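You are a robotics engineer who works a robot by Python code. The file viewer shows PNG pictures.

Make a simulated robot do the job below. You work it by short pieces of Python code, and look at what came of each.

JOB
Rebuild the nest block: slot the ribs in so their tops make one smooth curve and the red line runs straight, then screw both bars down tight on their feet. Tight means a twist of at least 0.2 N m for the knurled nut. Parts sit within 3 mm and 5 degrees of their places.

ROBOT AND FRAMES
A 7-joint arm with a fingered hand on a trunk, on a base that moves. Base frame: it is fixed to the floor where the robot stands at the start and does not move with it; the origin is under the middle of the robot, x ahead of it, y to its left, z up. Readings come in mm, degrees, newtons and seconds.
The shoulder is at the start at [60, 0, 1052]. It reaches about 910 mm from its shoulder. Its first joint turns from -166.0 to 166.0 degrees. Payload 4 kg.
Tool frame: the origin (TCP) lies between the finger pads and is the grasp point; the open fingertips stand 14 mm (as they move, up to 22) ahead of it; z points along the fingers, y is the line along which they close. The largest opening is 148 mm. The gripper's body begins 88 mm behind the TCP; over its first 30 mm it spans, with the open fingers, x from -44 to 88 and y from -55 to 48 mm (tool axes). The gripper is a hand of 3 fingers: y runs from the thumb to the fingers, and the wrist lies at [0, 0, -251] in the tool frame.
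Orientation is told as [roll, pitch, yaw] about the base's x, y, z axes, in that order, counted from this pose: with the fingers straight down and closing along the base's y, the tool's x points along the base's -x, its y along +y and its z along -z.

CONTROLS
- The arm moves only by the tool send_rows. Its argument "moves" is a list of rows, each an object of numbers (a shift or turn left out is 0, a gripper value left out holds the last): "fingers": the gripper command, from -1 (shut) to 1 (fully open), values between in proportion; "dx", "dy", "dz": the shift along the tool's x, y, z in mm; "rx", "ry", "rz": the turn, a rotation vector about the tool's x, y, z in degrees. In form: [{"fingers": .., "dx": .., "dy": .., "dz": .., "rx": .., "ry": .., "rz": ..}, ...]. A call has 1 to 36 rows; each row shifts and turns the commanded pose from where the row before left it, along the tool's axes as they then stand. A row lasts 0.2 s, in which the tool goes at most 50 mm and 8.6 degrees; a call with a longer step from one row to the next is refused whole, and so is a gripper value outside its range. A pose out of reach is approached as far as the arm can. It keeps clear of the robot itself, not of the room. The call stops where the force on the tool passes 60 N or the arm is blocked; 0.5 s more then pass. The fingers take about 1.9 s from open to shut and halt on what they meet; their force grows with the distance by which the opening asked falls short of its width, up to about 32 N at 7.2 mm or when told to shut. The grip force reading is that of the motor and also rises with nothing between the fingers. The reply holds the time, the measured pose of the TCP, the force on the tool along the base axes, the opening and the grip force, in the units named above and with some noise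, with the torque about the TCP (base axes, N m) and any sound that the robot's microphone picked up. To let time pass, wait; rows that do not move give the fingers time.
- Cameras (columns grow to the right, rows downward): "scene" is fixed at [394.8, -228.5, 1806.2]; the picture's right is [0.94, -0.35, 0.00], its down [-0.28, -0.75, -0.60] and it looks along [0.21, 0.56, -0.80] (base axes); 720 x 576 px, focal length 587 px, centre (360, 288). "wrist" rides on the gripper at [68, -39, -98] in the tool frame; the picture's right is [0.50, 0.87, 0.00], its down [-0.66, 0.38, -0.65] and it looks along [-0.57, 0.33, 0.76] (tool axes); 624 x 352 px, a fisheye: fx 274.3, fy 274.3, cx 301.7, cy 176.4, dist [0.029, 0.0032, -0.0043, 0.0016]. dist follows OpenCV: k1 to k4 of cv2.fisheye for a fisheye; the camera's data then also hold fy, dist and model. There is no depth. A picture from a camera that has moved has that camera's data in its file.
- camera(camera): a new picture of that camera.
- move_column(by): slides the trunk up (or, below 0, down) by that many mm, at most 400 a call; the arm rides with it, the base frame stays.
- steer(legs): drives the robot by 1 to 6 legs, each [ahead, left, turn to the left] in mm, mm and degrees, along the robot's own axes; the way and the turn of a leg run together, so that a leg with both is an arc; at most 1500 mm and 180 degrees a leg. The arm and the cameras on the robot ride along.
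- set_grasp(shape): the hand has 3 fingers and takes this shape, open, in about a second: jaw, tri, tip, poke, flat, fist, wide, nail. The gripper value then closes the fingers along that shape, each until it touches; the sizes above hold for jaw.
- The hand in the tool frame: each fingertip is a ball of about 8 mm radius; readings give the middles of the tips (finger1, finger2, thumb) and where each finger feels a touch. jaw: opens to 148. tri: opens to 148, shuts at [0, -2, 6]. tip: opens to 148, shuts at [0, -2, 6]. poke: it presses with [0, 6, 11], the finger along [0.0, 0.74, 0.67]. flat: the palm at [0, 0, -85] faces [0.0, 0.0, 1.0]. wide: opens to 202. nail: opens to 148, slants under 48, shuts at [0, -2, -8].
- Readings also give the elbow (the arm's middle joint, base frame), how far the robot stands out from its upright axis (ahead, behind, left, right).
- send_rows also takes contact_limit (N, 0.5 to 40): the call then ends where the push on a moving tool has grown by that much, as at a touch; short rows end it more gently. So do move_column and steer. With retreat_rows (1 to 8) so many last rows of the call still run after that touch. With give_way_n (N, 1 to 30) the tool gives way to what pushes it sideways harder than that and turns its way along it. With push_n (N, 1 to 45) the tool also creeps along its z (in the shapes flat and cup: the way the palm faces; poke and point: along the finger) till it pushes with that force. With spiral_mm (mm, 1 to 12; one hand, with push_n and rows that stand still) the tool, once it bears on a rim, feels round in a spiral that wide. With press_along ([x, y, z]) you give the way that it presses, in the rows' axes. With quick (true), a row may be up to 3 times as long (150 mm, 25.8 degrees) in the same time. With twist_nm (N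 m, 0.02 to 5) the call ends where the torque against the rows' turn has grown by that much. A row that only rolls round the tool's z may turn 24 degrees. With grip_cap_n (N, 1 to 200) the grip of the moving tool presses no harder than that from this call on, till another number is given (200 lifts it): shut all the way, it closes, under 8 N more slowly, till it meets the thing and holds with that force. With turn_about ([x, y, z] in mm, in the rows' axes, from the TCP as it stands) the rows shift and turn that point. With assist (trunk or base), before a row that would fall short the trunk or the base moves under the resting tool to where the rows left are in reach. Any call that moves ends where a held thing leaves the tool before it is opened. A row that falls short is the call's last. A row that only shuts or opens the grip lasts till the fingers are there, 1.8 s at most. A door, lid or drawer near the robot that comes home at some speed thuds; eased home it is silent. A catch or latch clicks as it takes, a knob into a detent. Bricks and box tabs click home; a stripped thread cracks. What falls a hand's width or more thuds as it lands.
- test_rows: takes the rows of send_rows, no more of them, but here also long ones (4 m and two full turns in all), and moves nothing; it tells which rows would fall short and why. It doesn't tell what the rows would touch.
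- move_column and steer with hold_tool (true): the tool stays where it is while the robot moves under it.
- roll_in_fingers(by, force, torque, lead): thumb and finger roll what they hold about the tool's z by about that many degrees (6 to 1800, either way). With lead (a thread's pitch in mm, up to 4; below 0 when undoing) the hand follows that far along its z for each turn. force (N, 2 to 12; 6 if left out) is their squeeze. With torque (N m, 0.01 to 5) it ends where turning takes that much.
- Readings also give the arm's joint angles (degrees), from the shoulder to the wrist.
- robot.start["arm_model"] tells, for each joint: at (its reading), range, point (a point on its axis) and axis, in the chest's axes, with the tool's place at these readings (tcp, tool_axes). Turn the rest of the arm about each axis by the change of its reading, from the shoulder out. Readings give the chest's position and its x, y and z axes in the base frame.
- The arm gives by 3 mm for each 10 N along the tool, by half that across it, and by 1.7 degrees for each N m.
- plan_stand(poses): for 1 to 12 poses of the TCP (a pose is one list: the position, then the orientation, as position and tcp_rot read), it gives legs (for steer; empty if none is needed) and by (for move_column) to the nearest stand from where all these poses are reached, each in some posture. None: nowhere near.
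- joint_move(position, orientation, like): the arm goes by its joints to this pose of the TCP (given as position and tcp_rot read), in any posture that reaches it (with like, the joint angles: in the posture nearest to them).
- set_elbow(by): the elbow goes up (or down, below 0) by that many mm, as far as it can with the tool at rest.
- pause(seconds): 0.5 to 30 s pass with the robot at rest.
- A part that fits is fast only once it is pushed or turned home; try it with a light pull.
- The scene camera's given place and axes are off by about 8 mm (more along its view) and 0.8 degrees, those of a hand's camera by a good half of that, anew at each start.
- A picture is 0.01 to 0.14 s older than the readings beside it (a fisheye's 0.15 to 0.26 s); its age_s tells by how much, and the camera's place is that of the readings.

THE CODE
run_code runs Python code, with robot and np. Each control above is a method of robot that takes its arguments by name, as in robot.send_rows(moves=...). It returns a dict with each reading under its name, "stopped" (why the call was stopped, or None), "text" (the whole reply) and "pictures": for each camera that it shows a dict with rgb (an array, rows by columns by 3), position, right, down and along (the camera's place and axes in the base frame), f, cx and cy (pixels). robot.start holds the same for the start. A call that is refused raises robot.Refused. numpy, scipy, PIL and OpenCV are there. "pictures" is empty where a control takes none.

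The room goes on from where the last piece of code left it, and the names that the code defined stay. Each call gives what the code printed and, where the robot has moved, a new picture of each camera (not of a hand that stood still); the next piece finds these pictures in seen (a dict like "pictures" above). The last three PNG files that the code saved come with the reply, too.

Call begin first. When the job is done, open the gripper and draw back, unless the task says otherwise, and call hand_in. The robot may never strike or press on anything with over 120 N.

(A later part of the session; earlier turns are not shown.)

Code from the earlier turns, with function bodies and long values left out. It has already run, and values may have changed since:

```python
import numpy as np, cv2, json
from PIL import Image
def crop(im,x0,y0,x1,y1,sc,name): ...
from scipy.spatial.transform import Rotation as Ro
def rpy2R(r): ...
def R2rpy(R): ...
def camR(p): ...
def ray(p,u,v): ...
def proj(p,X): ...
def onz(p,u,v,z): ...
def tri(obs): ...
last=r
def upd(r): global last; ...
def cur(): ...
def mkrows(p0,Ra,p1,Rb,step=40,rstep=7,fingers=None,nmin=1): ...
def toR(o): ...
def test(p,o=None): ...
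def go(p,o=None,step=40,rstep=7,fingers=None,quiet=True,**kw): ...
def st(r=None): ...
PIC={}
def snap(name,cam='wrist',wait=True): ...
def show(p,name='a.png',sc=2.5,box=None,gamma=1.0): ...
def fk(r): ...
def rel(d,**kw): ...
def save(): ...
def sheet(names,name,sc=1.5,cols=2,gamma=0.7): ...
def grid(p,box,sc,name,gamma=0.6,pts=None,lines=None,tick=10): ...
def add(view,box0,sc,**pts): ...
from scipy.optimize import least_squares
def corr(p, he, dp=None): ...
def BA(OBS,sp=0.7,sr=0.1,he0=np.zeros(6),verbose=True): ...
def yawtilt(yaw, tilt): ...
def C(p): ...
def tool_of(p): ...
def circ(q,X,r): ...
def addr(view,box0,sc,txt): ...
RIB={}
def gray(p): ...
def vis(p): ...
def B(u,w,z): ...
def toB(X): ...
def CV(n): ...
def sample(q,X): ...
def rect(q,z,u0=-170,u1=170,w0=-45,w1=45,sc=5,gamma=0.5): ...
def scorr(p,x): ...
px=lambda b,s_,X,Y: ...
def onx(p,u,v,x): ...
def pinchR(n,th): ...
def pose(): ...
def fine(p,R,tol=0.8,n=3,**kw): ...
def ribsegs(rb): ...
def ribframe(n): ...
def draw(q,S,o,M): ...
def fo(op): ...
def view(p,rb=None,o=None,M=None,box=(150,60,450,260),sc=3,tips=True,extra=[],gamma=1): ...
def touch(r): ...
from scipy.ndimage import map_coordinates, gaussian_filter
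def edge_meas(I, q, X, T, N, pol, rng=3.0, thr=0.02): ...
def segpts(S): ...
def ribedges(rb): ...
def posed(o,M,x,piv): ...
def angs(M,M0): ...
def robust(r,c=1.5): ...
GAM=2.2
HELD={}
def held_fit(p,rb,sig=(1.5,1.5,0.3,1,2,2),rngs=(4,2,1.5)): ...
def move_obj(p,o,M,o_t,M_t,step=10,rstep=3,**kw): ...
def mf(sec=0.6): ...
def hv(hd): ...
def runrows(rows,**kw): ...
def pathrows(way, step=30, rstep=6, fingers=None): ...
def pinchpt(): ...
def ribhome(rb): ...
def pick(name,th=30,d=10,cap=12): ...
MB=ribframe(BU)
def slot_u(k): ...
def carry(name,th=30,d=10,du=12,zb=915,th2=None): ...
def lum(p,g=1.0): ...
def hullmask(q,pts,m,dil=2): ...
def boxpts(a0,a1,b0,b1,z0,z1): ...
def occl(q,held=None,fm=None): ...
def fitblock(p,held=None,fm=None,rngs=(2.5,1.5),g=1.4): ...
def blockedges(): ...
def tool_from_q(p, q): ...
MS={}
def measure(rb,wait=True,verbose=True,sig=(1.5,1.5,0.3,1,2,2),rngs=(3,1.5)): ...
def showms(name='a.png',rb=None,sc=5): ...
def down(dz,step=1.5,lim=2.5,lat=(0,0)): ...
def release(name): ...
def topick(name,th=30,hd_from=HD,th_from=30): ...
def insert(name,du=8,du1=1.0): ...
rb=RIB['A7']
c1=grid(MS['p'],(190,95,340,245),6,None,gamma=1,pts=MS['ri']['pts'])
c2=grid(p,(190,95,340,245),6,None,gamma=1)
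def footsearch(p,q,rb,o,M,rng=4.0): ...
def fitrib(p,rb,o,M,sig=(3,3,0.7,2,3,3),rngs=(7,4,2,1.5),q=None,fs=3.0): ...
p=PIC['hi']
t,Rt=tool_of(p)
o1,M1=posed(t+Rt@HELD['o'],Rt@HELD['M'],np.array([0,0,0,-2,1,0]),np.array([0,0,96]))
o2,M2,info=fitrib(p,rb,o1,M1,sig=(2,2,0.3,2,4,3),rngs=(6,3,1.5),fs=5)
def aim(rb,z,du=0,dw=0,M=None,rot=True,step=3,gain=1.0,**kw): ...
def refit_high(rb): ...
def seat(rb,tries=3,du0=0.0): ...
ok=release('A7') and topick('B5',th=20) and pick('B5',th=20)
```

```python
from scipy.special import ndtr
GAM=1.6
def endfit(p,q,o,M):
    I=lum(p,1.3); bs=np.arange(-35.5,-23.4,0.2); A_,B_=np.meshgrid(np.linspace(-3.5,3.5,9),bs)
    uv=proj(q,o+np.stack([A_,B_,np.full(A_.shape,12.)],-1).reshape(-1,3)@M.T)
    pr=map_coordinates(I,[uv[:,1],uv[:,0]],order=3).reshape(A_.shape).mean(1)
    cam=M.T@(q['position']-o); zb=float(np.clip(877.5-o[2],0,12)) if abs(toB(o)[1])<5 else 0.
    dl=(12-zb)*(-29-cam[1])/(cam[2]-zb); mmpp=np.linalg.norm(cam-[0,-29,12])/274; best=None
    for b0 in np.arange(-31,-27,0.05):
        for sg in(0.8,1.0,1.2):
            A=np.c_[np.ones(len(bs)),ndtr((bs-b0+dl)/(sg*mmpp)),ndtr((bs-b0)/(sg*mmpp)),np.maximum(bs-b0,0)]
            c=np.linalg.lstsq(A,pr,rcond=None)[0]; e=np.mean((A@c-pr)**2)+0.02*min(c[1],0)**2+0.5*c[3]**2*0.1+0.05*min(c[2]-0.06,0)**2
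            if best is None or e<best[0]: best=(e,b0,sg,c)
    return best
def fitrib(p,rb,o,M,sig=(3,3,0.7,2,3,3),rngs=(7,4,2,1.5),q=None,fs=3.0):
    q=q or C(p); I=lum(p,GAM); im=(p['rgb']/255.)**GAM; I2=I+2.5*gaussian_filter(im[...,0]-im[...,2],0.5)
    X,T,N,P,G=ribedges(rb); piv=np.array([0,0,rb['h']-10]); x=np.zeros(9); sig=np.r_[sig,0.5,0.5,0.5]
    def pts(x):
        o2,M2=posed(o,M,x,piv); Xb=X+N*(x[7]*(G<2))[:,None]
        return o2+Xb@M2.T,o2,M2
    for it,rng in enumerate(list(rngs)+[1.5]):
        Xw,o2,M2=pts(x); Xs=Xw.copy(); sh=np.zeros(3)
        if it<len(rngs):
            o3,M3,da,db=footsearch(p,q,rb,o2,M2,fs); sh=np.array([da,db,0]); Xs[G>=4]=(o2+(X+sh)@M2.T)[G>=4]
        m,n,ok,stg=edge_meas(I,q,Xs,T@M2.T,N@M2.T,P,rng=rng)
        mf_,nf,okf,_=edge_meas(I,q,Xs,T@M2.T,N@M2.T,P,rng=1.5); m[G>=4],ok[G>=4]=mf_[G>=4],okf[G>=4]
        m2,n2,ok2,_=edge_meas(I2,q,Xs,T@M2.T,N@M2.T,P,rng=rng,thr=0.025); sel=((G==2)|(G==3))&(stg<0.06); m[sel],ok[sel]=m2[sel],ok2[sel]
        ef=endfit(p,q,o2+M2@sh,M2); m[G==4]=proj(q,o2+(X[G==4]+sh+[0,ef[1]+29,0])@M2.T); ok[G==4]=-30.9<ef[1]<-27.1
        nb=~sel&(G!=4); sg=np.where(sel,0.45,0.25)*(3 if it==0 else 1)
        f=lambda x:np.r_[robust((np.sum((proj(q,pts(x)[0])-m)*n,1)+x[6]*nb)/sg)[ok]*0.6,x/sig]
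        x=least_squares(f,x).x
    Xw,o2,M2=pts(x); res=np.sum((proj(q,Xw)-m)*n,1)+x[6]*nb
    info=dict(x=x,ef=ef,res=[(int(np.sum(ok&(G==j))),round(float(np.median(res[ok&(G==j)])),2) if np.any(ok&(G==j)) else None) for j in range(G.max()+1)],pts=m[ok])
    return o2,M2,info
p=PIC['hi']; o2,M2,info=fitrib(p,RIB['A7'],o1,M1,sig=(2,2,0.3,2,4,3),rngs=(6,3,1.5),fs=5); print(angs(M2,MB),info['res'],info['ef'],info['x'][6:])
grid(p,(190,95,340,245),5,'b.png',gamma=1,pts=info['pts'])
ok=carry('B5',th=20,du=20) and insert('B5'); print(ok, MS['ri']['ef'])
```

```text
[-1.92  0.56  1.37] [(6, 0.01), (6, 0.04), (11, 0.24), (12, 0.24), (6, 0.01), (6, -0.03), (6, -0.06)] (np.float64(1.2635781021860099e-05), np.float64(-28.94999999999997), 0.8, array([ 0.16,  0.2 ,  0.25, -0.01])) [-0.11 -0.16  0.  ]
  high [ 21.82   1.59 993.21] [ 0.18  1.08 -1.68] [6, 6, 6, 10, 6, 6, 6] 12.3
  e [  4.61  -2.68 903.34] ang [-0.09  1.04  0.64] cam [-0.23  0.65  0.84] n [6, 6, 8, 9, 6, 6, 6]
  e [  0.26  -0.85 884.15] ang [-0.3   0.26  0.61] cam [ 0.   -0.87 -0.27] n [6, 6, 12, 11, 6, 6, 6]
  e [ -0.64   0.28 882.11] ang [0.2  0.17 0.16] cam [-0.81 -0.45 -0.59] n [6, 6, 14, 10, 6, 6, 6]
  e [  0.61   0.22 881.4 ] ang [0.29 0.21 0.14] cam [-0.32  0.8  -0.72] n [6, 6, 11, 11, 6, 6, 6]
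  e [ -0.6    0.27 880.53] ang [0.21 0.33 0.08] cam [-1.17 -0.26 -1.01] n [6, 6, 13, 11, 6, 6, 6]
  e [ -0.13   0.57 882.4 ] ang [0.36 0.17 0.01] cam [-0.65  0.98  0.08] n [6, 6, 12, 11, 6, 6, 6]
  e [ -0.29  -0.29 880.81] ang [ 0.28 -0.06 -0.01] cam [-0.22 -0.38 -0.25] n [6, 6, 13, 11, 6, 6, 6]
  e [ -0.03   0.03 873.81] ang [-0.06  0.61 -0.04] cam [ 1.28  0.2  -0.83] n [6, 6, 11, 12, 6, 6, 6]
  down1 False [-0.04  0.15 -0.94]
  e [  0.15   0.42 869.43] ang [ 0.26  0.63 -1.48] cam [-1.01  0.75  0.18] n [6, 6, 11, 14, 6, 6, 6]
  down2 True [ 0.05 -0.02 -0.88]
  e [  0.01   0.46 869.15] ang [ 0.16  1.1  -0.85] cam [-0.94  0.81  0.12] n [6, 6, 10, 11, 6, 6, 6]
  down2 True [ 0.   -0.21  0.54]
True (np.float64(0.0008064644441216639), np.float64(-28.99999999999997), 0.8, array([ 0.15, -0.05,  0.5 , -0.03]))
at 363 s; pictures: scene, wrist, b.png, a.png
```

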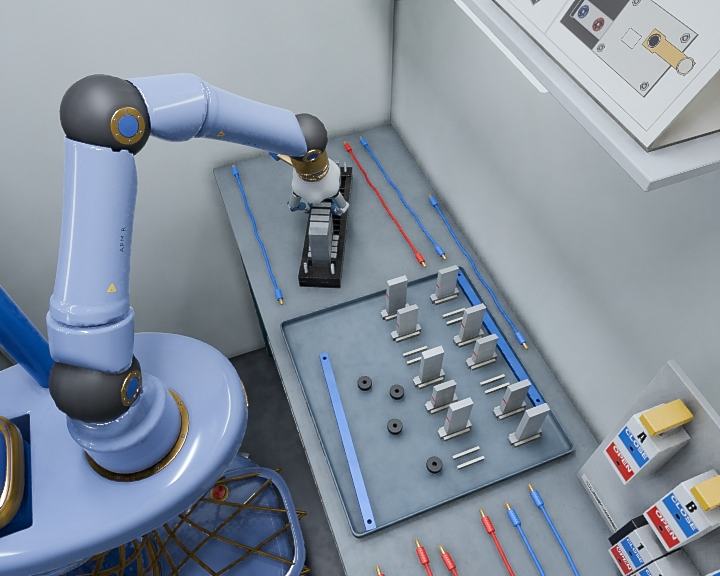

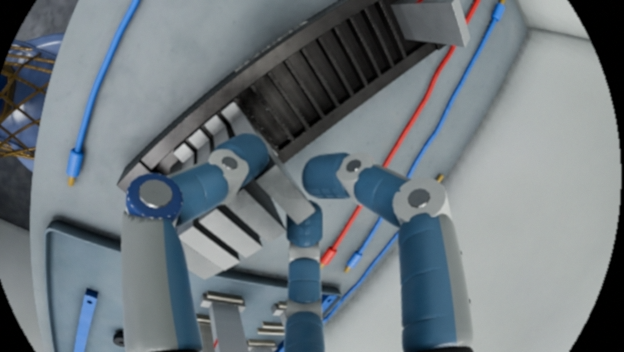

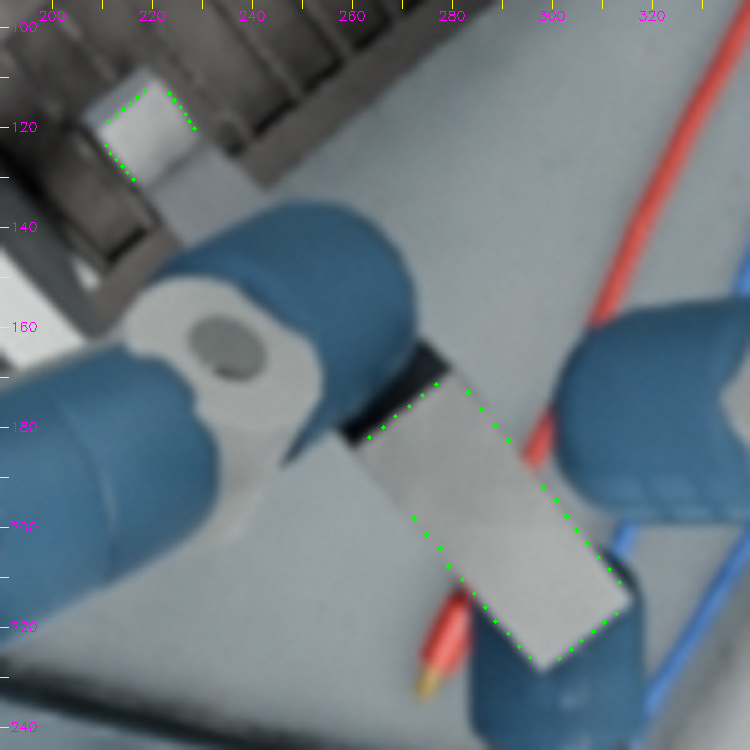

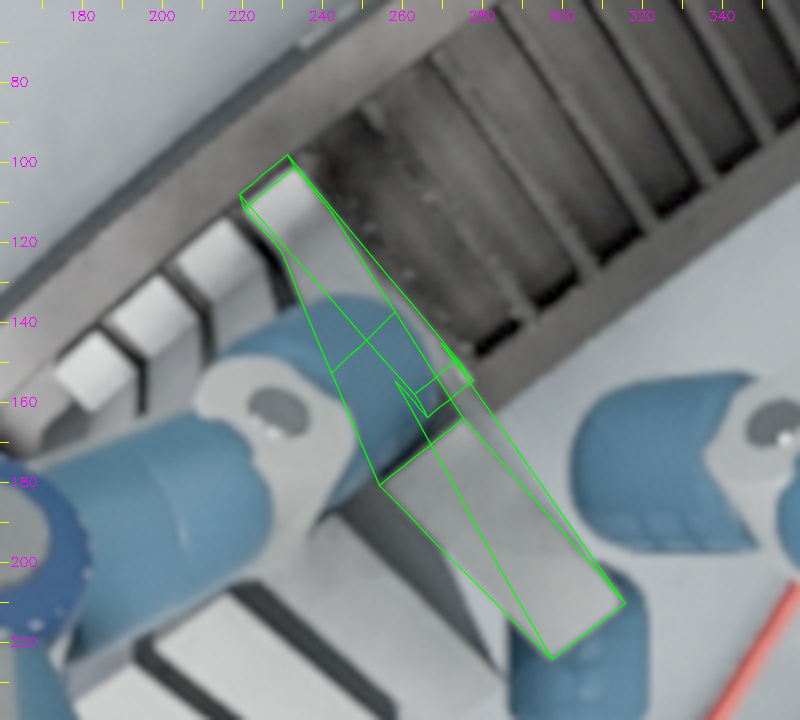

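```python
ok=release('B5') and topick('A1',th_from=20) and pick('A1'); print(ok)
if ok: ok=carry('A1',du=20) and insert('A1'); print(ok)
```

```text
at grip [-0.72  0.39 -0.59]
34.7 11.8 [[8.0, 4.2, 0.5], [-20.3, 15.2, 4.7], [0.0, -26.0, 4.7]] ['touch: [-, [-18.6, 11.2, 5.2], [-2.1, -21.8, 4.8]]']
held [ 1.54  4.19 24.47] [ 0.95 -1.32 -1.29] F [ 0.33  0.46 -1.29] [ 1.85 -0.8  -0.13  0.95 -1.32 -1.29 -0.15 -0.07  0.  ] [(6, -0.03), (6, 0.06), (9, 0.0), (14, -0.01), (6, 0.0), (0, None), (6, -0.04)]
True
  high [ 22.29  -0.16 993.27] [-0.13 -0.52 -1.24] [6, 6, 8, 12, 6, 6, 6] 11.7
  e [  3.07  -0.72 904.06] ang [-0.29  0.75  1.07] cam [-0.34  0.29 -0.06] n [6, 6, 4, 9, 6, 6, 6]
  e [  2.55   0.41 885.34] ang [ 0.28 -0.47 -0.97] cam [-0.1  -0.22 -0.23] n [6, 6, 5, 14, 6, 6, 6]
  e [  1.38   0.42 882.99] ang [ 0.25 -0.13 -0.28] cam [-0.6  -0.19 -0.44] n [6, 6, 4, 12, 6, 6, 6]
  e [ -0.07   0.62 881.83] ang [ 0.3  -0.07 -0.57] cam [-0.41 -0.14 -0.36] n [6, 6, 8, 13, 6, 6, 6]
  e [  0.39  -0.38 879.95] ang [-0.15 -0.15 -0.34] cam [-0.56 -0.4  -0.19] n [6, 6, 7, 11, 6, 6, 6]
  e [  0.58   0.09 874.31] ang [ 0.33 -0.07 -1.22] cam [-0.79 -1.65  0.31] n [6, 6, 7, 12, 6, 6, 6]
  down1 False [ 0.05 -0.23 -0.93]
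  e [  0.91   0.19 869.03] ang [ 0.18 -0.07 -2.13] cam [-1.29  0.5   0.12] n [6, 6, 7, 11, 6, 6, 6]
  down2 False [-0.38  0.22  1.05]
True
at 398 s; pictures: scene, wrist, c.png, a.png
```

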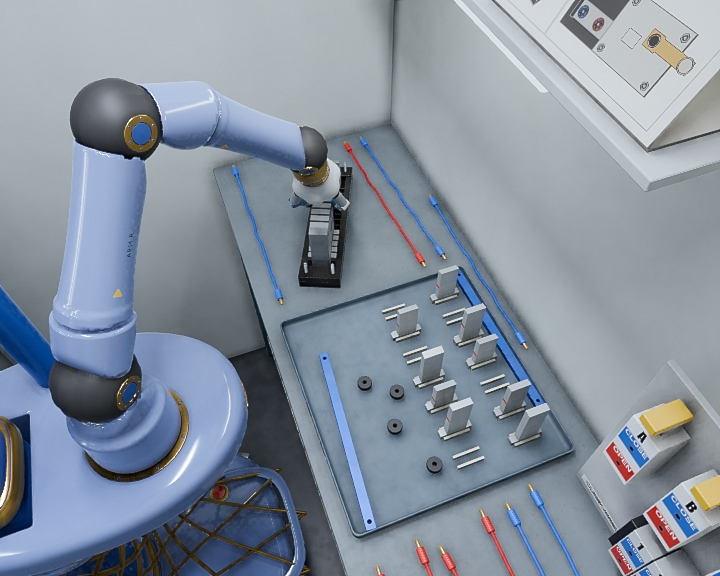

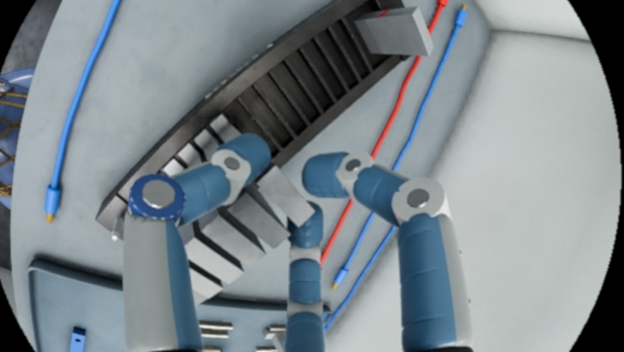

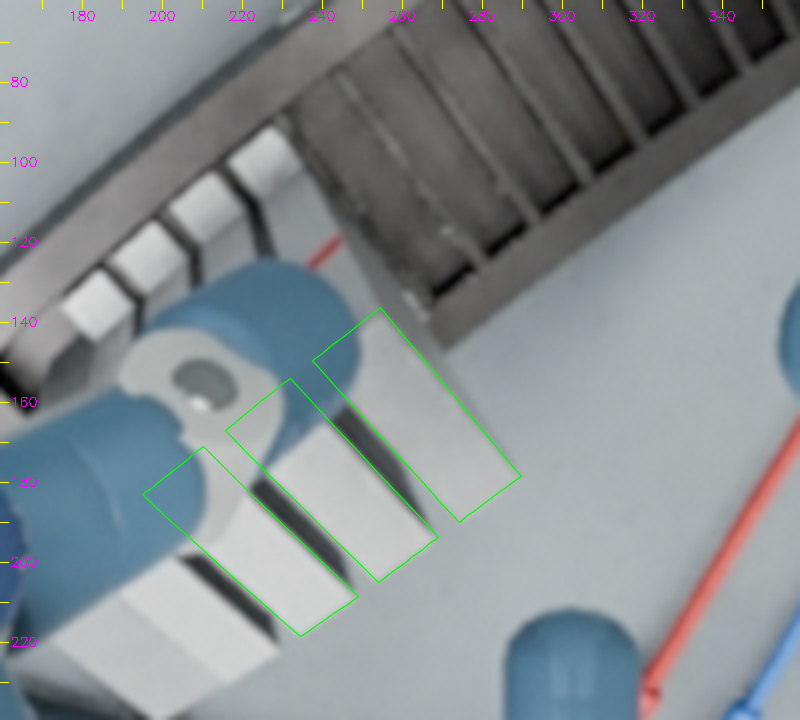

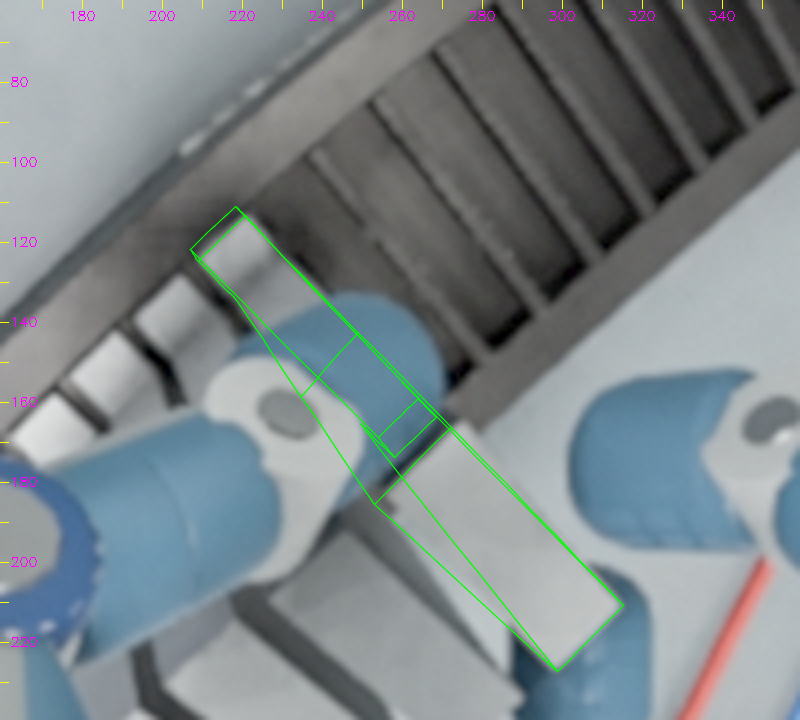

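```python
_measure=measure
def measure(rb,wait=True,verbose=True): return _measure(rb,wait,verbose,sig=(1,1,0.3,1,2,0.5),rngs=(1.5,))
ok=release('A1') and topick('B7'); print(ok); print(last['text'])
p=snap('w2'); q=C(p); oo,MM=ribhome(RIB['B7']); S=ribsegs(RIB['B7'])
L=draw(q,S[:3]+S[5:6],oo,MM)+draw(q,[(np.array([a,-18,RIB['B7']['red']-a*0.225]),np.array([a*2.5,-18,RIB['B7']['red']-a*0.56])) for a in(-6,6)],oo,MM)
grid(p,(170,70,370,230),5,'a.png',gamma=1,lines=L)
```

```text
True
t: 412.6
position: [778.2, 36.7, 1000.2]
tcp_rot: [15.8, 25.8, 123.4]
force: [-0.1, -0.4, -0.3]
torque: [0.0, -0.02, 0.01]
opening: 57.1
gripper_force: 0.2
shape: tri
fingertips: [[31.4, 18.2, 5.8], [-31.7, 18.7, 5.6], [0.5, -37.5, 6.0]]
joint angles: [-21.2, 64.9, -65.8, 63.2, 29.8, 66.1, 123.0]
elbow: [495.5, 322.1, 1242.2]
joints allow a turn about the tool's z of: [60.0, -330.0]
trunk travel left (down, up): [-548.0, 42.0]
robot x, y, heading: [129.9, 243.0, -0.6]
stands out: [744.0, 315.0, 334.0, 299.0]
chest position: [132.4, 244.9, 1113.2]
chest axes: [[1.0, -0.0099, 0.0], [0.0099, 1.0, -0.0002], [0.0, 0.0002, 1.0]]
at 413 s; pictures: scene, wrist, c.png, a.png
```

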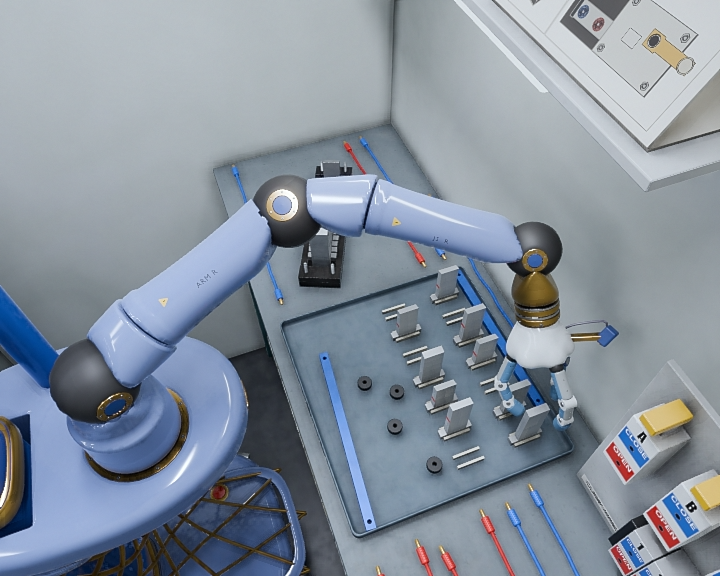

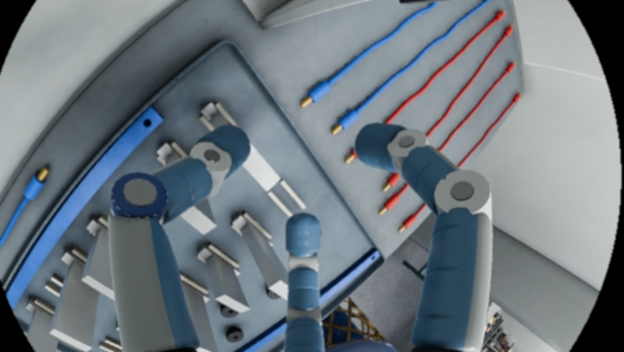

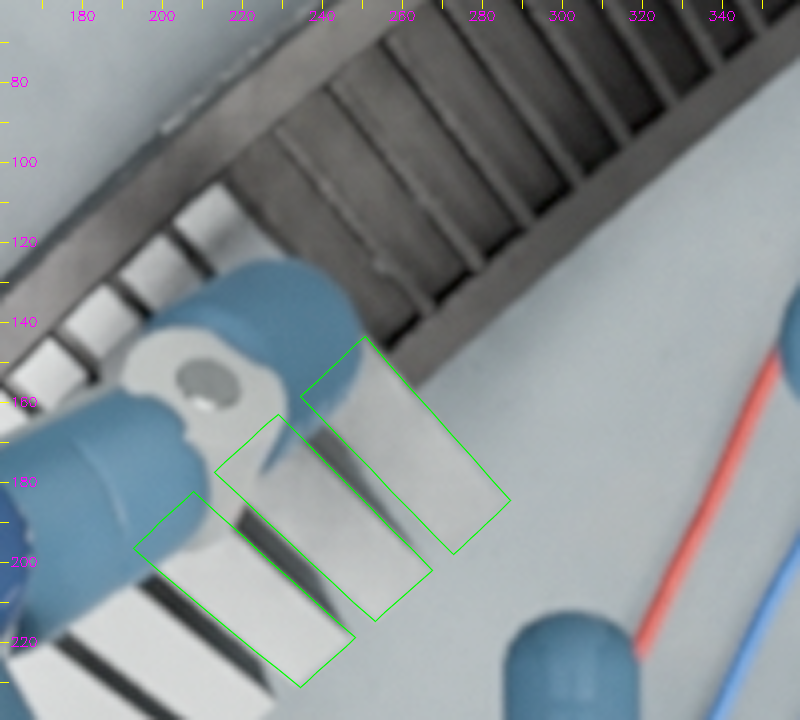

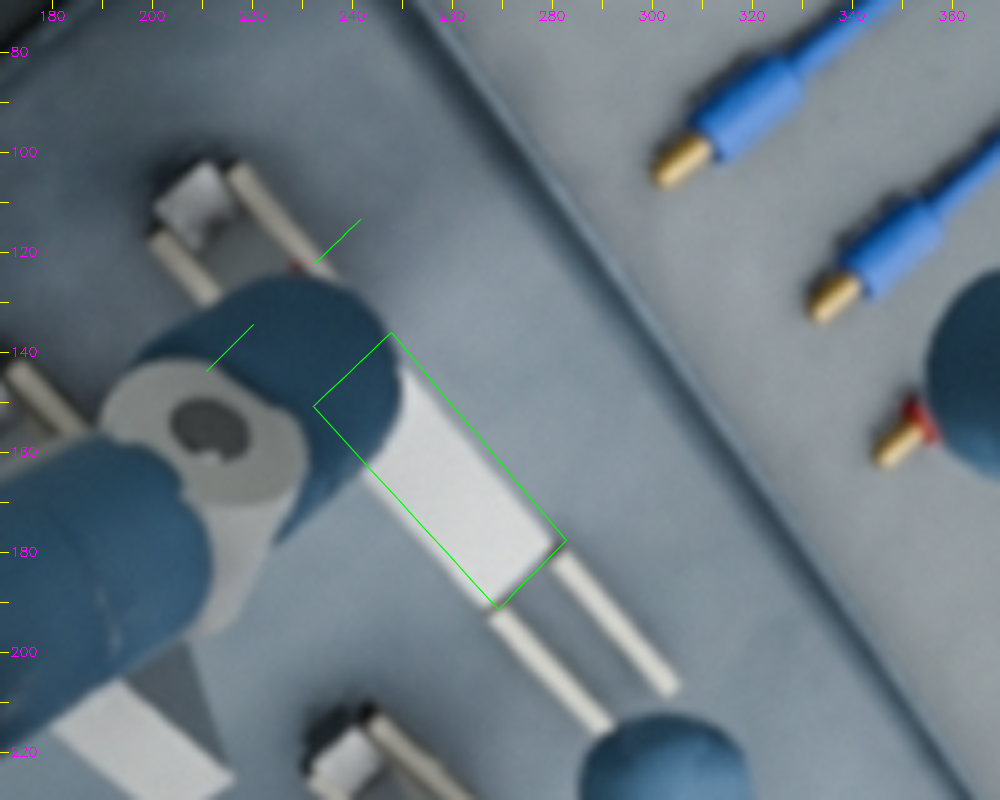

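```python
RIB['B7']['y']+=0.7; RIB['B7']['x']+=0.4
ok=pick('B7'); print(ok)
if ok: ok=carry('B7',du=20) and insert('B7'); print(ok)
```

```text
at grip [-0.25 -0.14  0.28]
33.7 12.4 [[7.3, 3.6, -0.5], [-22.0, 14.6, 5.6], [-0.1, -25.8, 5.8]] ['touch: [-, [-18.7, 11.6, 5.0], [-2.0, -21.4, 5.8]]']
held [ 1.72  2.57 23.01] [-1.28  2.53 -1.24] F [-0.13 -0.12 -1.25] [ 0.58  0.66  0.23 -1.28  2.53 -1.24 -0.16  0.46  0.  ] [(6, -0.02), (6, -0.03), (14, -0.02), (14, 0.03), (6, -0.02), (6, -0.03), (0, None)]
True
  high [ 17.91  -3.09 990.1 ] [ 0.75 -0.35 -2.03] [6, 6, 7, 11, 6, 6, 6] 12.0
  e [  9.58  -4.15 903.6 ] ang [-2.51  0.14 -0.11] cam [-1.39 -0.41 -0.29] n [6, 6, 4, 5, 6, 6, 6]
  e [  1.96  -1.04 885.24] ang [-0.26 -0.27 -0.15] cam [-0.71 -0.26  0.02] n [6, 6, 5, 12, 6, 6, 6]
  e [ -0.01   0.39 881.84] ang [-0.14 -0.44 -0.38] cam [ 0.1   0.37 -0.25] n [6, 6, 8, 13, 6, 6, 6]
  e [  0.29   0.47 879.48] ang [-0.12  0.25 -0.5 ] cam [-0.34  0.75 -0.72] n [6, 6, 6, 13, 6, 6, 6]
  down1 True [ 0.06 -0.16 -0.85]
  on the rim, lifting
  e [  0.62   1.14 880.99] ang [ 0.24 -0.45 -0.69] cam [-1.62  0.22 -0.66] n [6, 6, 8, 10, 6, 6, 6]
  e [ -0.88   1.23 879.11] ang [ 0.8   0.15 -0.2 ] cam [-0.02  0.54  0.5 ] n [6, 6, 8, 10, 6, 6, 6]
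  e [  0.13  -0.85 880.48] ang [-0.59  0.04  0.4 ] cam [-1.1   0.36 -0.94] n [6, 6, 9, 12, 6, 6, 6]
  e [  1.02   0.4  881.52] ang [-0.45 -0.11  0.3 ] cam [-0.91  1.16 -0.22] n [6, 6, 7, 9, 6, 6, 6]
  e [  0.27   0.25 880.46] ang [-0.6  -0.06  0.31] cam [ 0.73 -0.42 -0.8 ] n [6, 6, 7, 11, 6, 6, 6]
  e [  0.03   0.56 878.73] ang [-0.16 -0.26  0.71] cam [-1.06 -0.19 -0.43] n [6, 6, 9, 11, 6, 6, 6]
  down1 True [-0.4   0.29  0.67]
  on the rim, lifting
  e [ -0.59  -0.59 881.11] ang [-0.05 -0.13  0.99] cam [ 0.14 -0.07 -0.65] n [6, 6, 8, 8, 0, 6, 6]
  foot not found
False
at 454 s; pictures: scene, wrist, a.png
```

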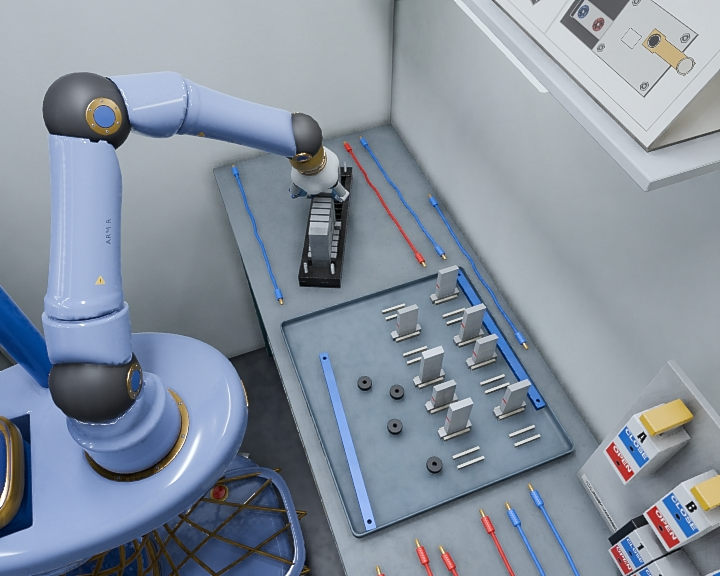

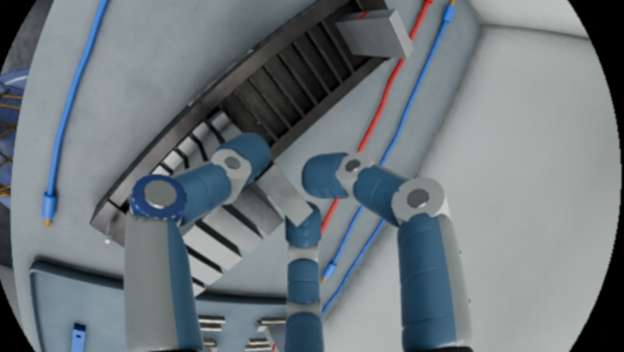

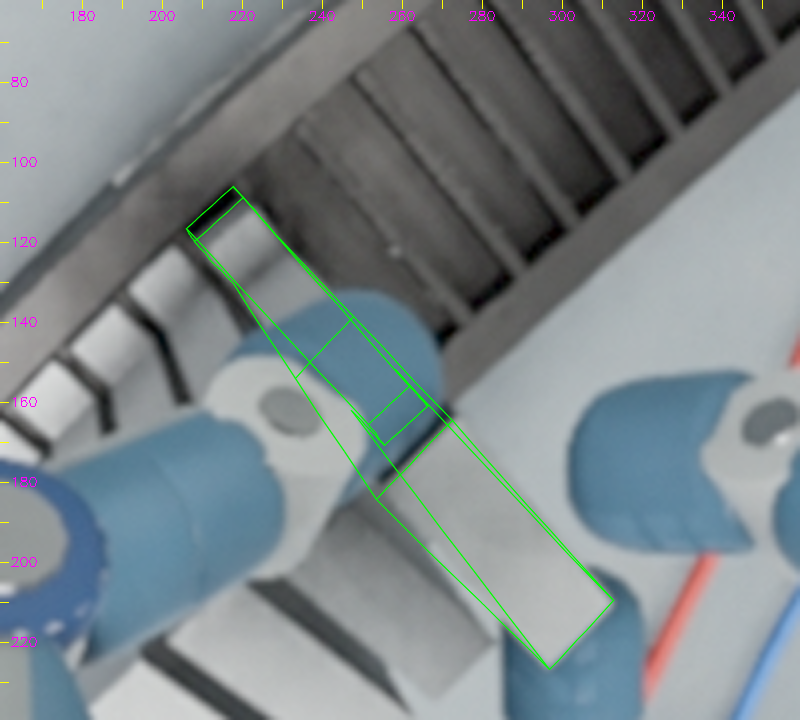

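```python
rb=RIB['B7']
c1=grid(MS['p'],(190,95,340,245),6,None,gamma=1,pts=MS['ri']['pts']); print(MS['ri']['x'],MS['ri']['res'],MS['ri']['ef'])
c2=grid(PIC['hi'],(190,95,340,245),6,None,gamma=1)
Image.fromarray(np.hstack([c1,c2])).save('a.png')
def prof(p,q,o,M):
    I=lum(p,1.3); bs=np.arange(-36,-12,0.5); A_,B_=np.meshgrid(np.linspace(-3.5,3.5,9),bs)
    uv=proj(q,o+np.stack([A_,B_,np.full(A_.shape,12.)],-1).reshape(-1,3)@M.T)
    return np.c_[bs,map_coordinates(I,[uv[:,1],uv[:,0]],order=3).reshape(A_.shape).mean(1)]
print(prof(MS['p'],MS['q'],MS['o'],MS['M']).T)
p=PIC['hi']; t,Rt=tool_of(p); print(prof(p,C(p),t+Rt@HELD['o'],Rt@HELD['M']).T[1])
```

```text
[-0.39 -0.24 -0.02  0.11  0.2   0.32 -0.13  0.15  0.  ] [(6, -0.0), (6, 0.01), (8, 0.02), (8, 0.04), (0, None), (6, -0.11), (6, -0.05)] (np.float64(0.0006959737523006667), np.float64(-27.049999999999944), 1.2, array([0.03, 0.02, 0.27, 0.01]))
[[-36.   -35.5  -35.   -34.5  -34.   -33.5  -33.   -32.5  -32.   -31.5  -31.   -30.5  -30.   -29.5  -29.   -28.5  -28.   -27.5  -27.   -26.5  -26.   -25.5
  -25.   -24.5  -24.   -23.5  -23.   -22.5  -22.   -21.5  -21.   -20.5  -20.   -19.5  -19.   -18.5  -18.   -17.5  -17.   -16.5  -16.   -15.5  -15.   -14.5
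  -14.   -13.5  -13.   -12.5 ]
 [  0.08   0.07   0.07   0.07   0.07   0.06   0.04   0.02   0.     0.     0.    -0.     0.     0.03   0.06   0.1    0.12   0.14   0.17   0.23   0.3    0.36
    0.38   0.37   0.36   0.36   0.35   0.33   0.32   0.3    0.29   0.27   0.25   0.24   0.21   0.19   0.17   0.14   0.12   0.11   0.11   0.13   0.15   0.17
    0.2    0.21   0.23   0.24]]
[0.16 0.16 0.15 0.15 0.14 0.14 0.14 0.14 0.14 0.13 0.13 0.13 0.13 0.13 0.16 0.22 0.29 0.33 0.35 0.37 0.42 0.49 0.55 0.58 0.59 0.59 0.59 0.59 0.59 0.58 0.58
 0.58 0.57 0.57 0.55 0.54 0.52 0.5  0.49 0.48 0.47 0.45 0.41 0.36 0.31 0.29 0.3  0.32]
at 454 s; pictures: a.png
```

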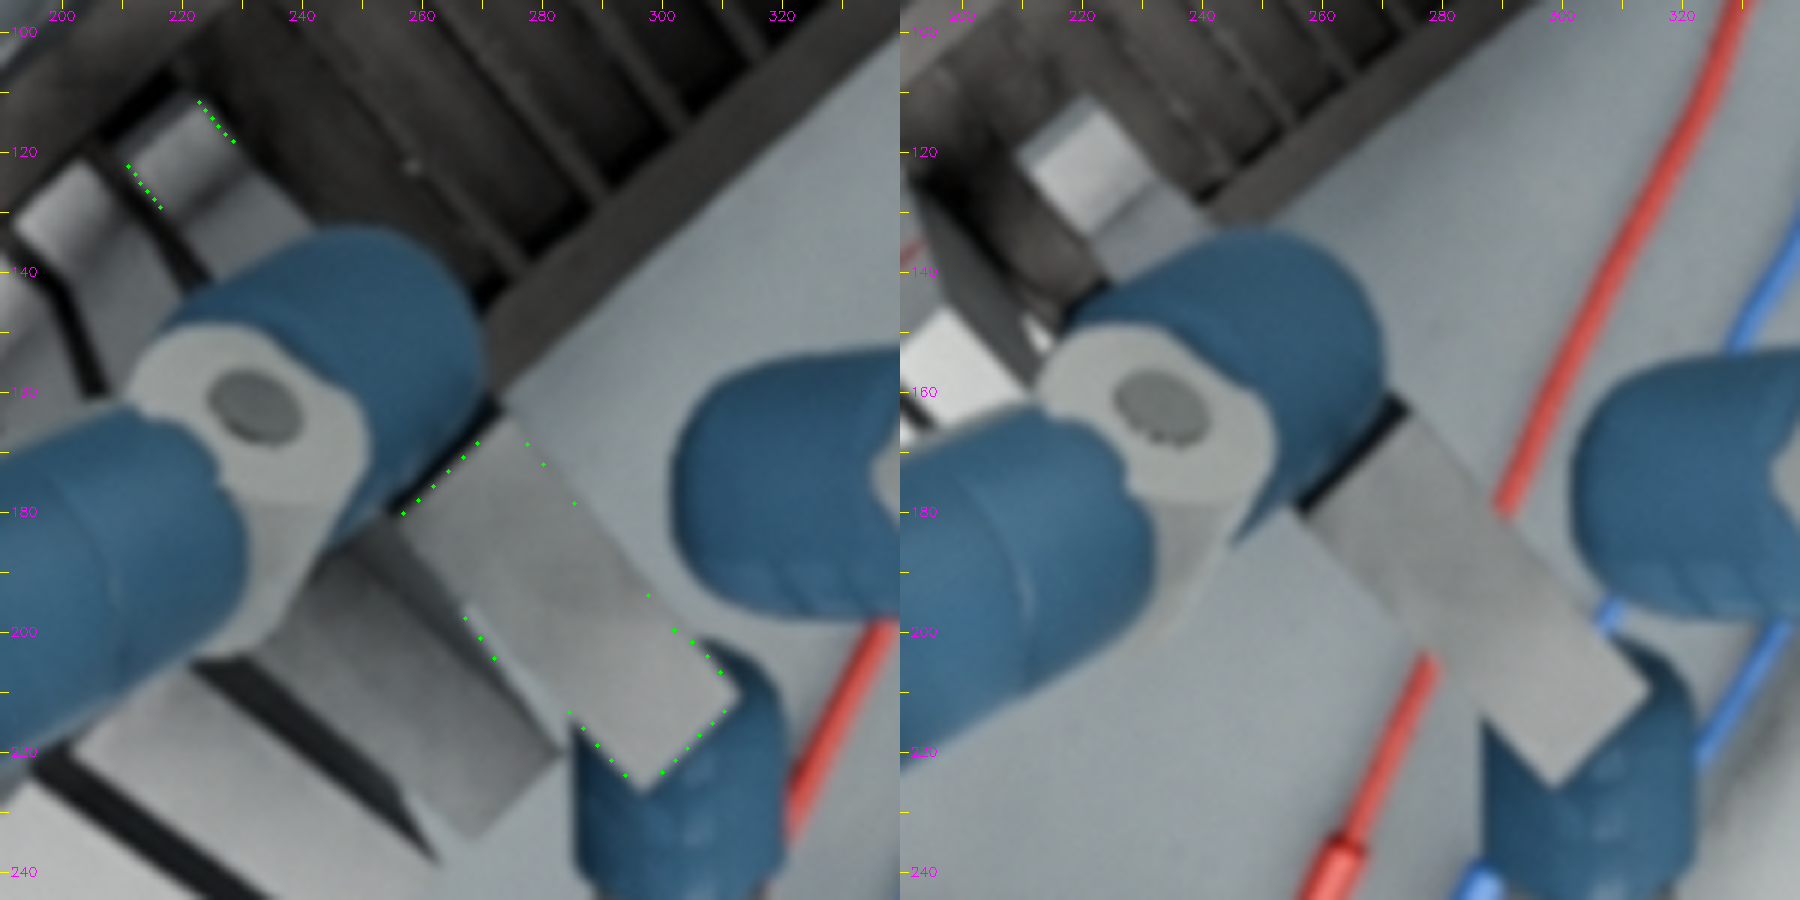

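```python
def endfit(p,q,o,M,rng=4.0):
    I=lum(p,1.3); bs=np.arange(-42,-8,0.2); A_,B_=np.meshgrid(np.linspace(-3.5,3.5,9),bs)
    uv=proj(q,o+np.stack([A_,B_,np.full(A_.shape,12.)],-1).reshape(-1,3)@M.T)
    pr=map_coordinates(I,[uv[:,1],uv[:,0]],order=3).reshape(A_.shape).mean(1)
    cam=M.T@(q['position']-o); zb=float(np.clip(877.5-o[2],0,12)) if abs(toB(o)[1])<5 else 0.
    dl=(12-zb)*(-29-cam[1])/(cam[2]-zb); mmpp=np.linalg.norm(cam-[0,-29,12])/274; out=[]; g=np.gradient(pr,bs)
    at=lambda b,arr=pr:np.interp(b,bs,arr)
    # the top's end edge: the innermost clear rise, with the shadow line about 11 mm behind it
    for b0 in np.arange(-29-rng,-29+rng,0.05):
        w=(bs>b0-dl-2.0)&(bs<b0+4.5); best=None
        for sg in(0.7,0.9):
            A=np.c_[np.ones(w.sum()),ndtr((bs[w]-b0+dl)/(sg*mmpp)),ndtr((bs[w]-b0)/(sg*mmpp)),np.maximum(bs[w]-b0,0)]
            c=np.linalg.lstsq(A,pr[w],rcond=None)[0]; e=np.sqrt(np.mean((A@c-pr[w])**2))
            sc=c[2]+0.6*np.clip(c[1],-1,0.2)-6*e-25*max(c[3],0)
            if best is None or sc>best[0]: best=(sc,b0,sg,c,e)
        out.append(best)
    i=int(np.argmax([b[0] for b in out])); near=[b for b in out if abs(b[1]-out[i][1])<0.5]; b=min(near,key=lambda b:b[4])
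    w=(bs>b[1]+8)&(bs<b[1]+15); inner=bs[w][np.argmin(pr[w])]-b[1]
    return b[4],b[1],b[2],b[3],inner
def fitrib(p,rb,o,M,sig=(3,3,0.7,2,3,3),rngs=(7,4,2,1.5),q=None,fs=3.0):
    q=q or C(p); I=lum(p,GAM); im=gaussian_filter(p['rgb'].astype(float),(0.5,0.5,0)); I2=np.clip((im[...,0]-im[...,2])/(im[...,0]+im[...,2]+20),-0.07,0.03)
    X,T,N,P,G=ribedges(rb); piv=np.array([0,0,rb['h']-10]); x=np.zeros(9); sig=np.r_[sig,0.5,0.5,0.5]
    def pts(x):
        o2,M2=posed(o,M,x,piv); Xb=X+N*(x[7]*(G<2))[:,None]
        return o2+Xb@M2.T,o2,M2
    for it,rng in enumerate(list(rngs)+[1.5]):
        Xw,o2,M2=pts(x); Xs=Xw.copy(); sh=np.zeros(3)
        if it<len(rngs):
            o3,M3,da,db=footsearch(p,q,rb,o2,M2,fs); sh=np.array([da,0,0])
        ef=endfit(p,q,o2+M2@sh,M2,fs+1.5 if it<len(rngs) else 1.5); sh[1]=ef[1]+29; Xs[G>=4]=(o2+(X+sh)@M2.T)[G>=4]
        m,n,ok,stg=edge_meas(I,q,Xs,T@M2.T,N@M2.T,P,rng=rng)
        mf_,nf,okf,_=edge_meas(I,q,Xs,T@M2.T,N@M2.T,P,rng=1.5); m[G>=4],ok[G>=4]=mf_[G>=4],okf[G>=4]
        m2,n2,ok2,_=edge_meas(I2,q,Xs,T@M2.T,N@M2.T,P,rng=max(rng,2),thr=0.007)
        uo=np.clip(np.round(m+2.5*n).astype(int),0,[623,351]); out=im[uo[:,1],uo[:,0]]; dark=(out[:,0]<75)&(stg>0.06)&(X[:,1]>6)
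        sel=((G==2)|(G==3))&~dark; m[sel],ok[sel]=m2[sel],ok2[sel]
        m[G==4]=proj(q,Xs[G==4]); ok[G==4]=True
        nb=~sel&(G!=4); sg=np.where(sel,0.4,0.25)*(3 if it==0 else 1)
        f=lambda x:np.r_[robust((np.sum((proj(q,pts(x)[0])-m)*n,1)+x[6]*nb)/sg)[ok]*0.6,x/sig]
        x=least_squares(f,x).x
    Xw,o2,M2=pts(x); res=np.sum((proj(q,Xw)-m)*n,1)+x[6]*nb
    info=dict(x=x,ef=ef,res=[(int(np.sum(ok&(G==j))),round(float(np.median(res[ok&(G==j)])),2) if np.any(ok&(G==j)) else None) for j in range(G.max()+1)],pts=m[ok])
    return o2,M2,info
ims=[]
for p,q in [(MS['p'],MS['q']),(PIC['hi'],C(PIC['hi']))]:
    t,Rt=tool_from_q(p,q); o2,M2,info=fitrib(p,rb,t+Rt@HELD['o'],Rt@HELD['M'],sig=(2,2,0.3,2,4,3),rngs=(4,3,1.5),q=q,fs=4)
    print(toB(o2),angs(M2,MB),'in hand',Rt.T@(o2-t),angs(Rt.T@M2,HELD['M']),info['res'],info['ef'])
    ims.append(grid(p,(190,95,340,245),6,None,gamma=1,pts=info['pts']))
Image.fromarray(np.hstack(ims)).save('a.png')
for nm,n_ in [('c1','B2'),('c2','B2'),('c3','B2')]:
    p=PIC[nm]; t,Rt=tool_of(p); o1=t+Rt@HELD['o']+[0,0,3]
    o2,M2,info=fitrib(p,RIB[n_],o1,Rt@HELD['M'],sig=(2,2,0.7,2,4,3),rngs=(6,3,1.5),fs=4); print(nm,toB(o2),angs(M2,MB),info['ef'])
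```

```text
[-25.56   2.79 881.1 ] [1.83 0.57 2.57] in hand [-52.69 -29.86  87.85] [1.88 0.68 1.58] [(6, 0.02), (6, 0.02), (12, 0.22), (12, 0.22), (6, 0.01), (6, -0.04), (6, -0.07)] (np.float64(0.002610258375041409), np.float64(-28.949999999999978), 0.9, array([ 0.  ,  0.13,  0.28, -0.02]), np.float64(9.950000000000305))
[ -6.8   -3.07 990.31] [ 0.85  0.23 -0.58] in hand [-53.08 -29.35  87.77] [2.04 1.19 1.11] [(6, 0.05), (6, 0.07), (9, 0.15), (7, 0.38), (6, 0.01), (6, -0.08), (6, -0.07)] (np.float64(0.005993530911122974), np.float64(-28.949999999999978), 0.9, array([ 0.13,  0.22,  0.23, -0.  ]), np.float64(12.150000000000336))
c1 [-79.37   0.4  990.26] [ 0.38  1.34 -0.1 ] (np.float64(0.006241495323456237), np.float64(-28.99999999999998), 0.9, array([ 0.16,  0.23,  0.23, -0.  ]), np.float64(12.200000000000337))
c2 [-91.52  -2.7  916.85] [0.29 0.56 1.02] (np.float64(0.00829390841324637), np.float64(-28.99999999999998), 0.9, array([ 0.08,  0.25,  0.23, -0.01]), np.float64(12.000000000000334))
c3 [-101.38    1.59  883.49] [0.28 0.54 0.84] (np.float64(0.005125088913036234), np.float64(-28.99999999999998), 0.9, array([ 0.02,  0.17,  0.32, -0.01]), np.float64(10.200000000000308))
at 454 s; pictures: a.png
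```

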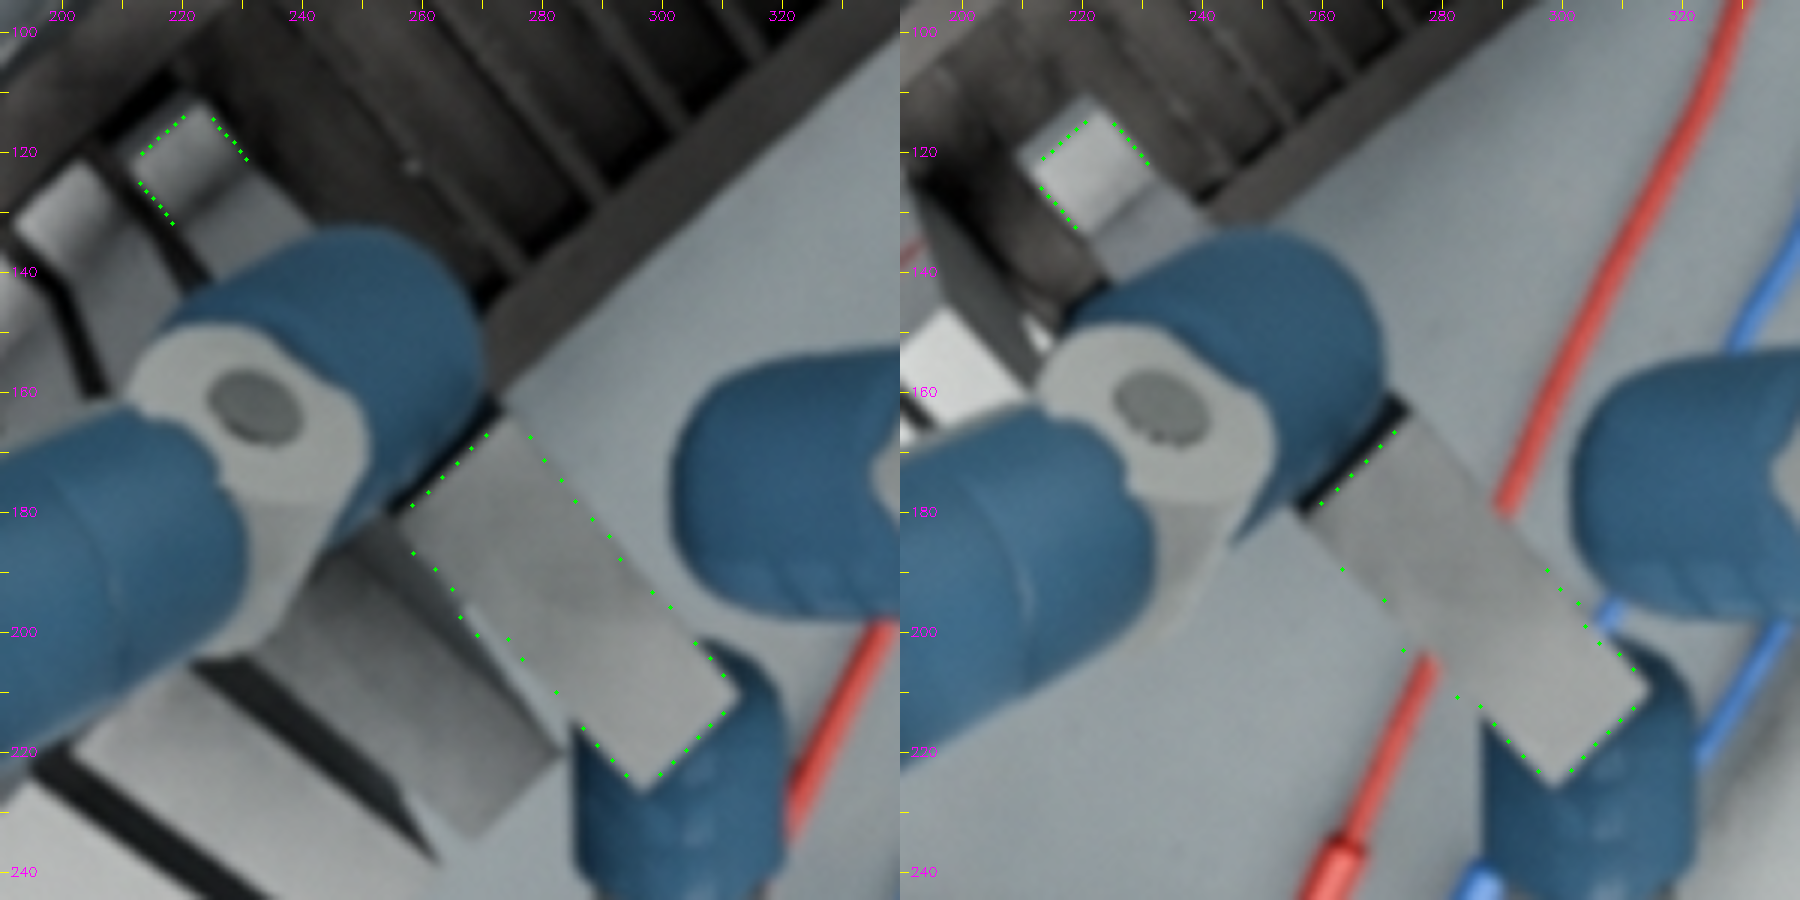

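```python
def fitrib(p,rb,o,M,sig=(3,3,0.7,2,3,3),rngs=(7,4,2,1.5),q=None,fs=3.0,foot=True,longs='all'):
    q=q or C(p); I=lum(p,GAM); im=gaussian_filter(p['rgb'].astype(float),(0.5,0.5,0))
    X,T,N,P,G=ribedges(rb); piv=np.array([0,0,rb['h']-10]); x=np.zeros(9); sig=np.r_[sig,0.5,0.5,0.5]
    def pts(x):
        o2,M2=posed(o,M,x,piv); Xb=X+N*(x[7]*(G<2))[:,None]
        return o2+Xb@M2.T,o2,M2
    ef=None
    for it,rng in enumerate(list(rngs)+[1.5]):
        Xw,o2,M2=pts(x); Xs=Xw.copy(); sh=np.zeros(3)
        if foot:
            if it<len(rngs):
                o3,M3,da,db=footsearch(p,q,rb,o2,M2,fs); sh=np.array([da,0,0])
            ef=endfit(p,q,o2+M2@sh,M2,fs+1.5 if it<len(rngs) else 1.5); sh[1]=ef[1]+29; Xs[G>=4]=(o2+(X+sh)@M2.T)[G>=4]
        m,n,ok,stg=edge_meas(I,q,Xs,T@M2.T,N@M2.T,P,rng=rng)
        mf_,nf,okf,_=edge_meas(I,q,Xs,T@M2.T,N@M2.T,P,rng=1.5); m[G>=4],ok[G>=4]=mf_[G>=4],okf[G>=4]
        lg=(G==2)|(G==3); ok[lg]&=stg[lg]>0.045
        if longs=='far': ok[lg]&=X[lg,1]>8
        m[G==4]=proj(q,Xs[G==4]); ok[G==4]=True
        if not foot: ok[G>=4]=False
        nb=(G!=4); sg=0.25*(3 if it==0 else 1)
        f=lambda x:np.r_[robust((np.sum((proj(q,pts(x)[0])-m)*n,1)+x[6]*nb)/sg)[ok]*0.6,x/sig]
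        x=least_squares(f,x).x
    Xw,o2,M2=pts(x); res=np.sum((proj(q,Xw)-m)*n,1)+x[6]*nb
    info=dict(x=x,ef=ef,res=[(int(np.sum(ok&(G==j))),round(float(np.median(res[ok&(G==j)])),2) if np.any(ok&(G==j)) else None) for j in range(G.max()+1)],pts=m[ok])
    return o2,M2,info
def hfit(rb,name,**kw):
    p=snap(name); t,Rt=tool_of(p)
    o2,M2,info=fitrib(p,rb,t+Rt@HELD['o'],Rt@HELD['M'],**kw)
    oo=Rt.T@(o2-t); up=HELD['M'][:,2]; ch=angs(Rt.T@M2,HELD['M'])
    HELD['o']=oo-up*((oo-HELD['o0'])@up); HELD['M']=Rt.T@M2; MS.update(p=p,q=C(p),t=t,Rt=Rt,o=o2,M=M2,ri=info)
    print('  '+name,toB(o2)-[slot_u(rb['slot']),0,0],angs(M2,MB),'chg',ch,[r[0] for r in info['res']],last['gripper_force'])
    return info
hfit(rb,'x1',sig=(2,2,0.3,2,4,1),rngs=(4,1.5),fs=4,longs='far')
r=aim(rb,900,18,step=6,contact_limit=3); print(r['stopped'])
hfit(rb,'x2',sig=(2,2,0.3,2,4,1),rngs=(4,1.5),fs=4,longs='far')
r=aim(rb,900,20,-70,step=10,rot=False,contact_limit=3); print(r['stopped'])
info=hfit(rb,'x3',sig=(2,2,0.3,.05,.05,3),rngs=(4,2,1.5),foot=False); print(info['res'],info['x'])
grid(MS['p'],(190,95,370,255),5,'a.png',gamma=1,pts=info['pts'])
```

```text
x1 [ -1.44   3.02 881.88] [1.86 0.27 1.9 ] chg [1.86 0.4  0.81] [6, 6, 3, 3, 6, 6, 6] 12.1
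None
  x2 [ 17.84  -0.31 899.28] [-0.24 -0.09  0.55] chg [0.02 0.33 0.65] [6, 6, 3, 3, 6, 6, 6] 12.3
None
  x3 [ 21.15 -69.74 898.7 ] [-0.11 -0.17  1.11] chg [-0.   -0.    0.51] [6, 6, 14, 14, 0, 0, 0] 12.5
[(6, 0.0), (6, 0.03), (14, 0.01), (14, -0.02), (0, None), (0, None), (0, None)] [ 0.39  0.28 -0.02 -0.   -0.    0.51 -0.22 -0.45  0.  ]
at 461 s; pictures: scene, wrist, a.png
```

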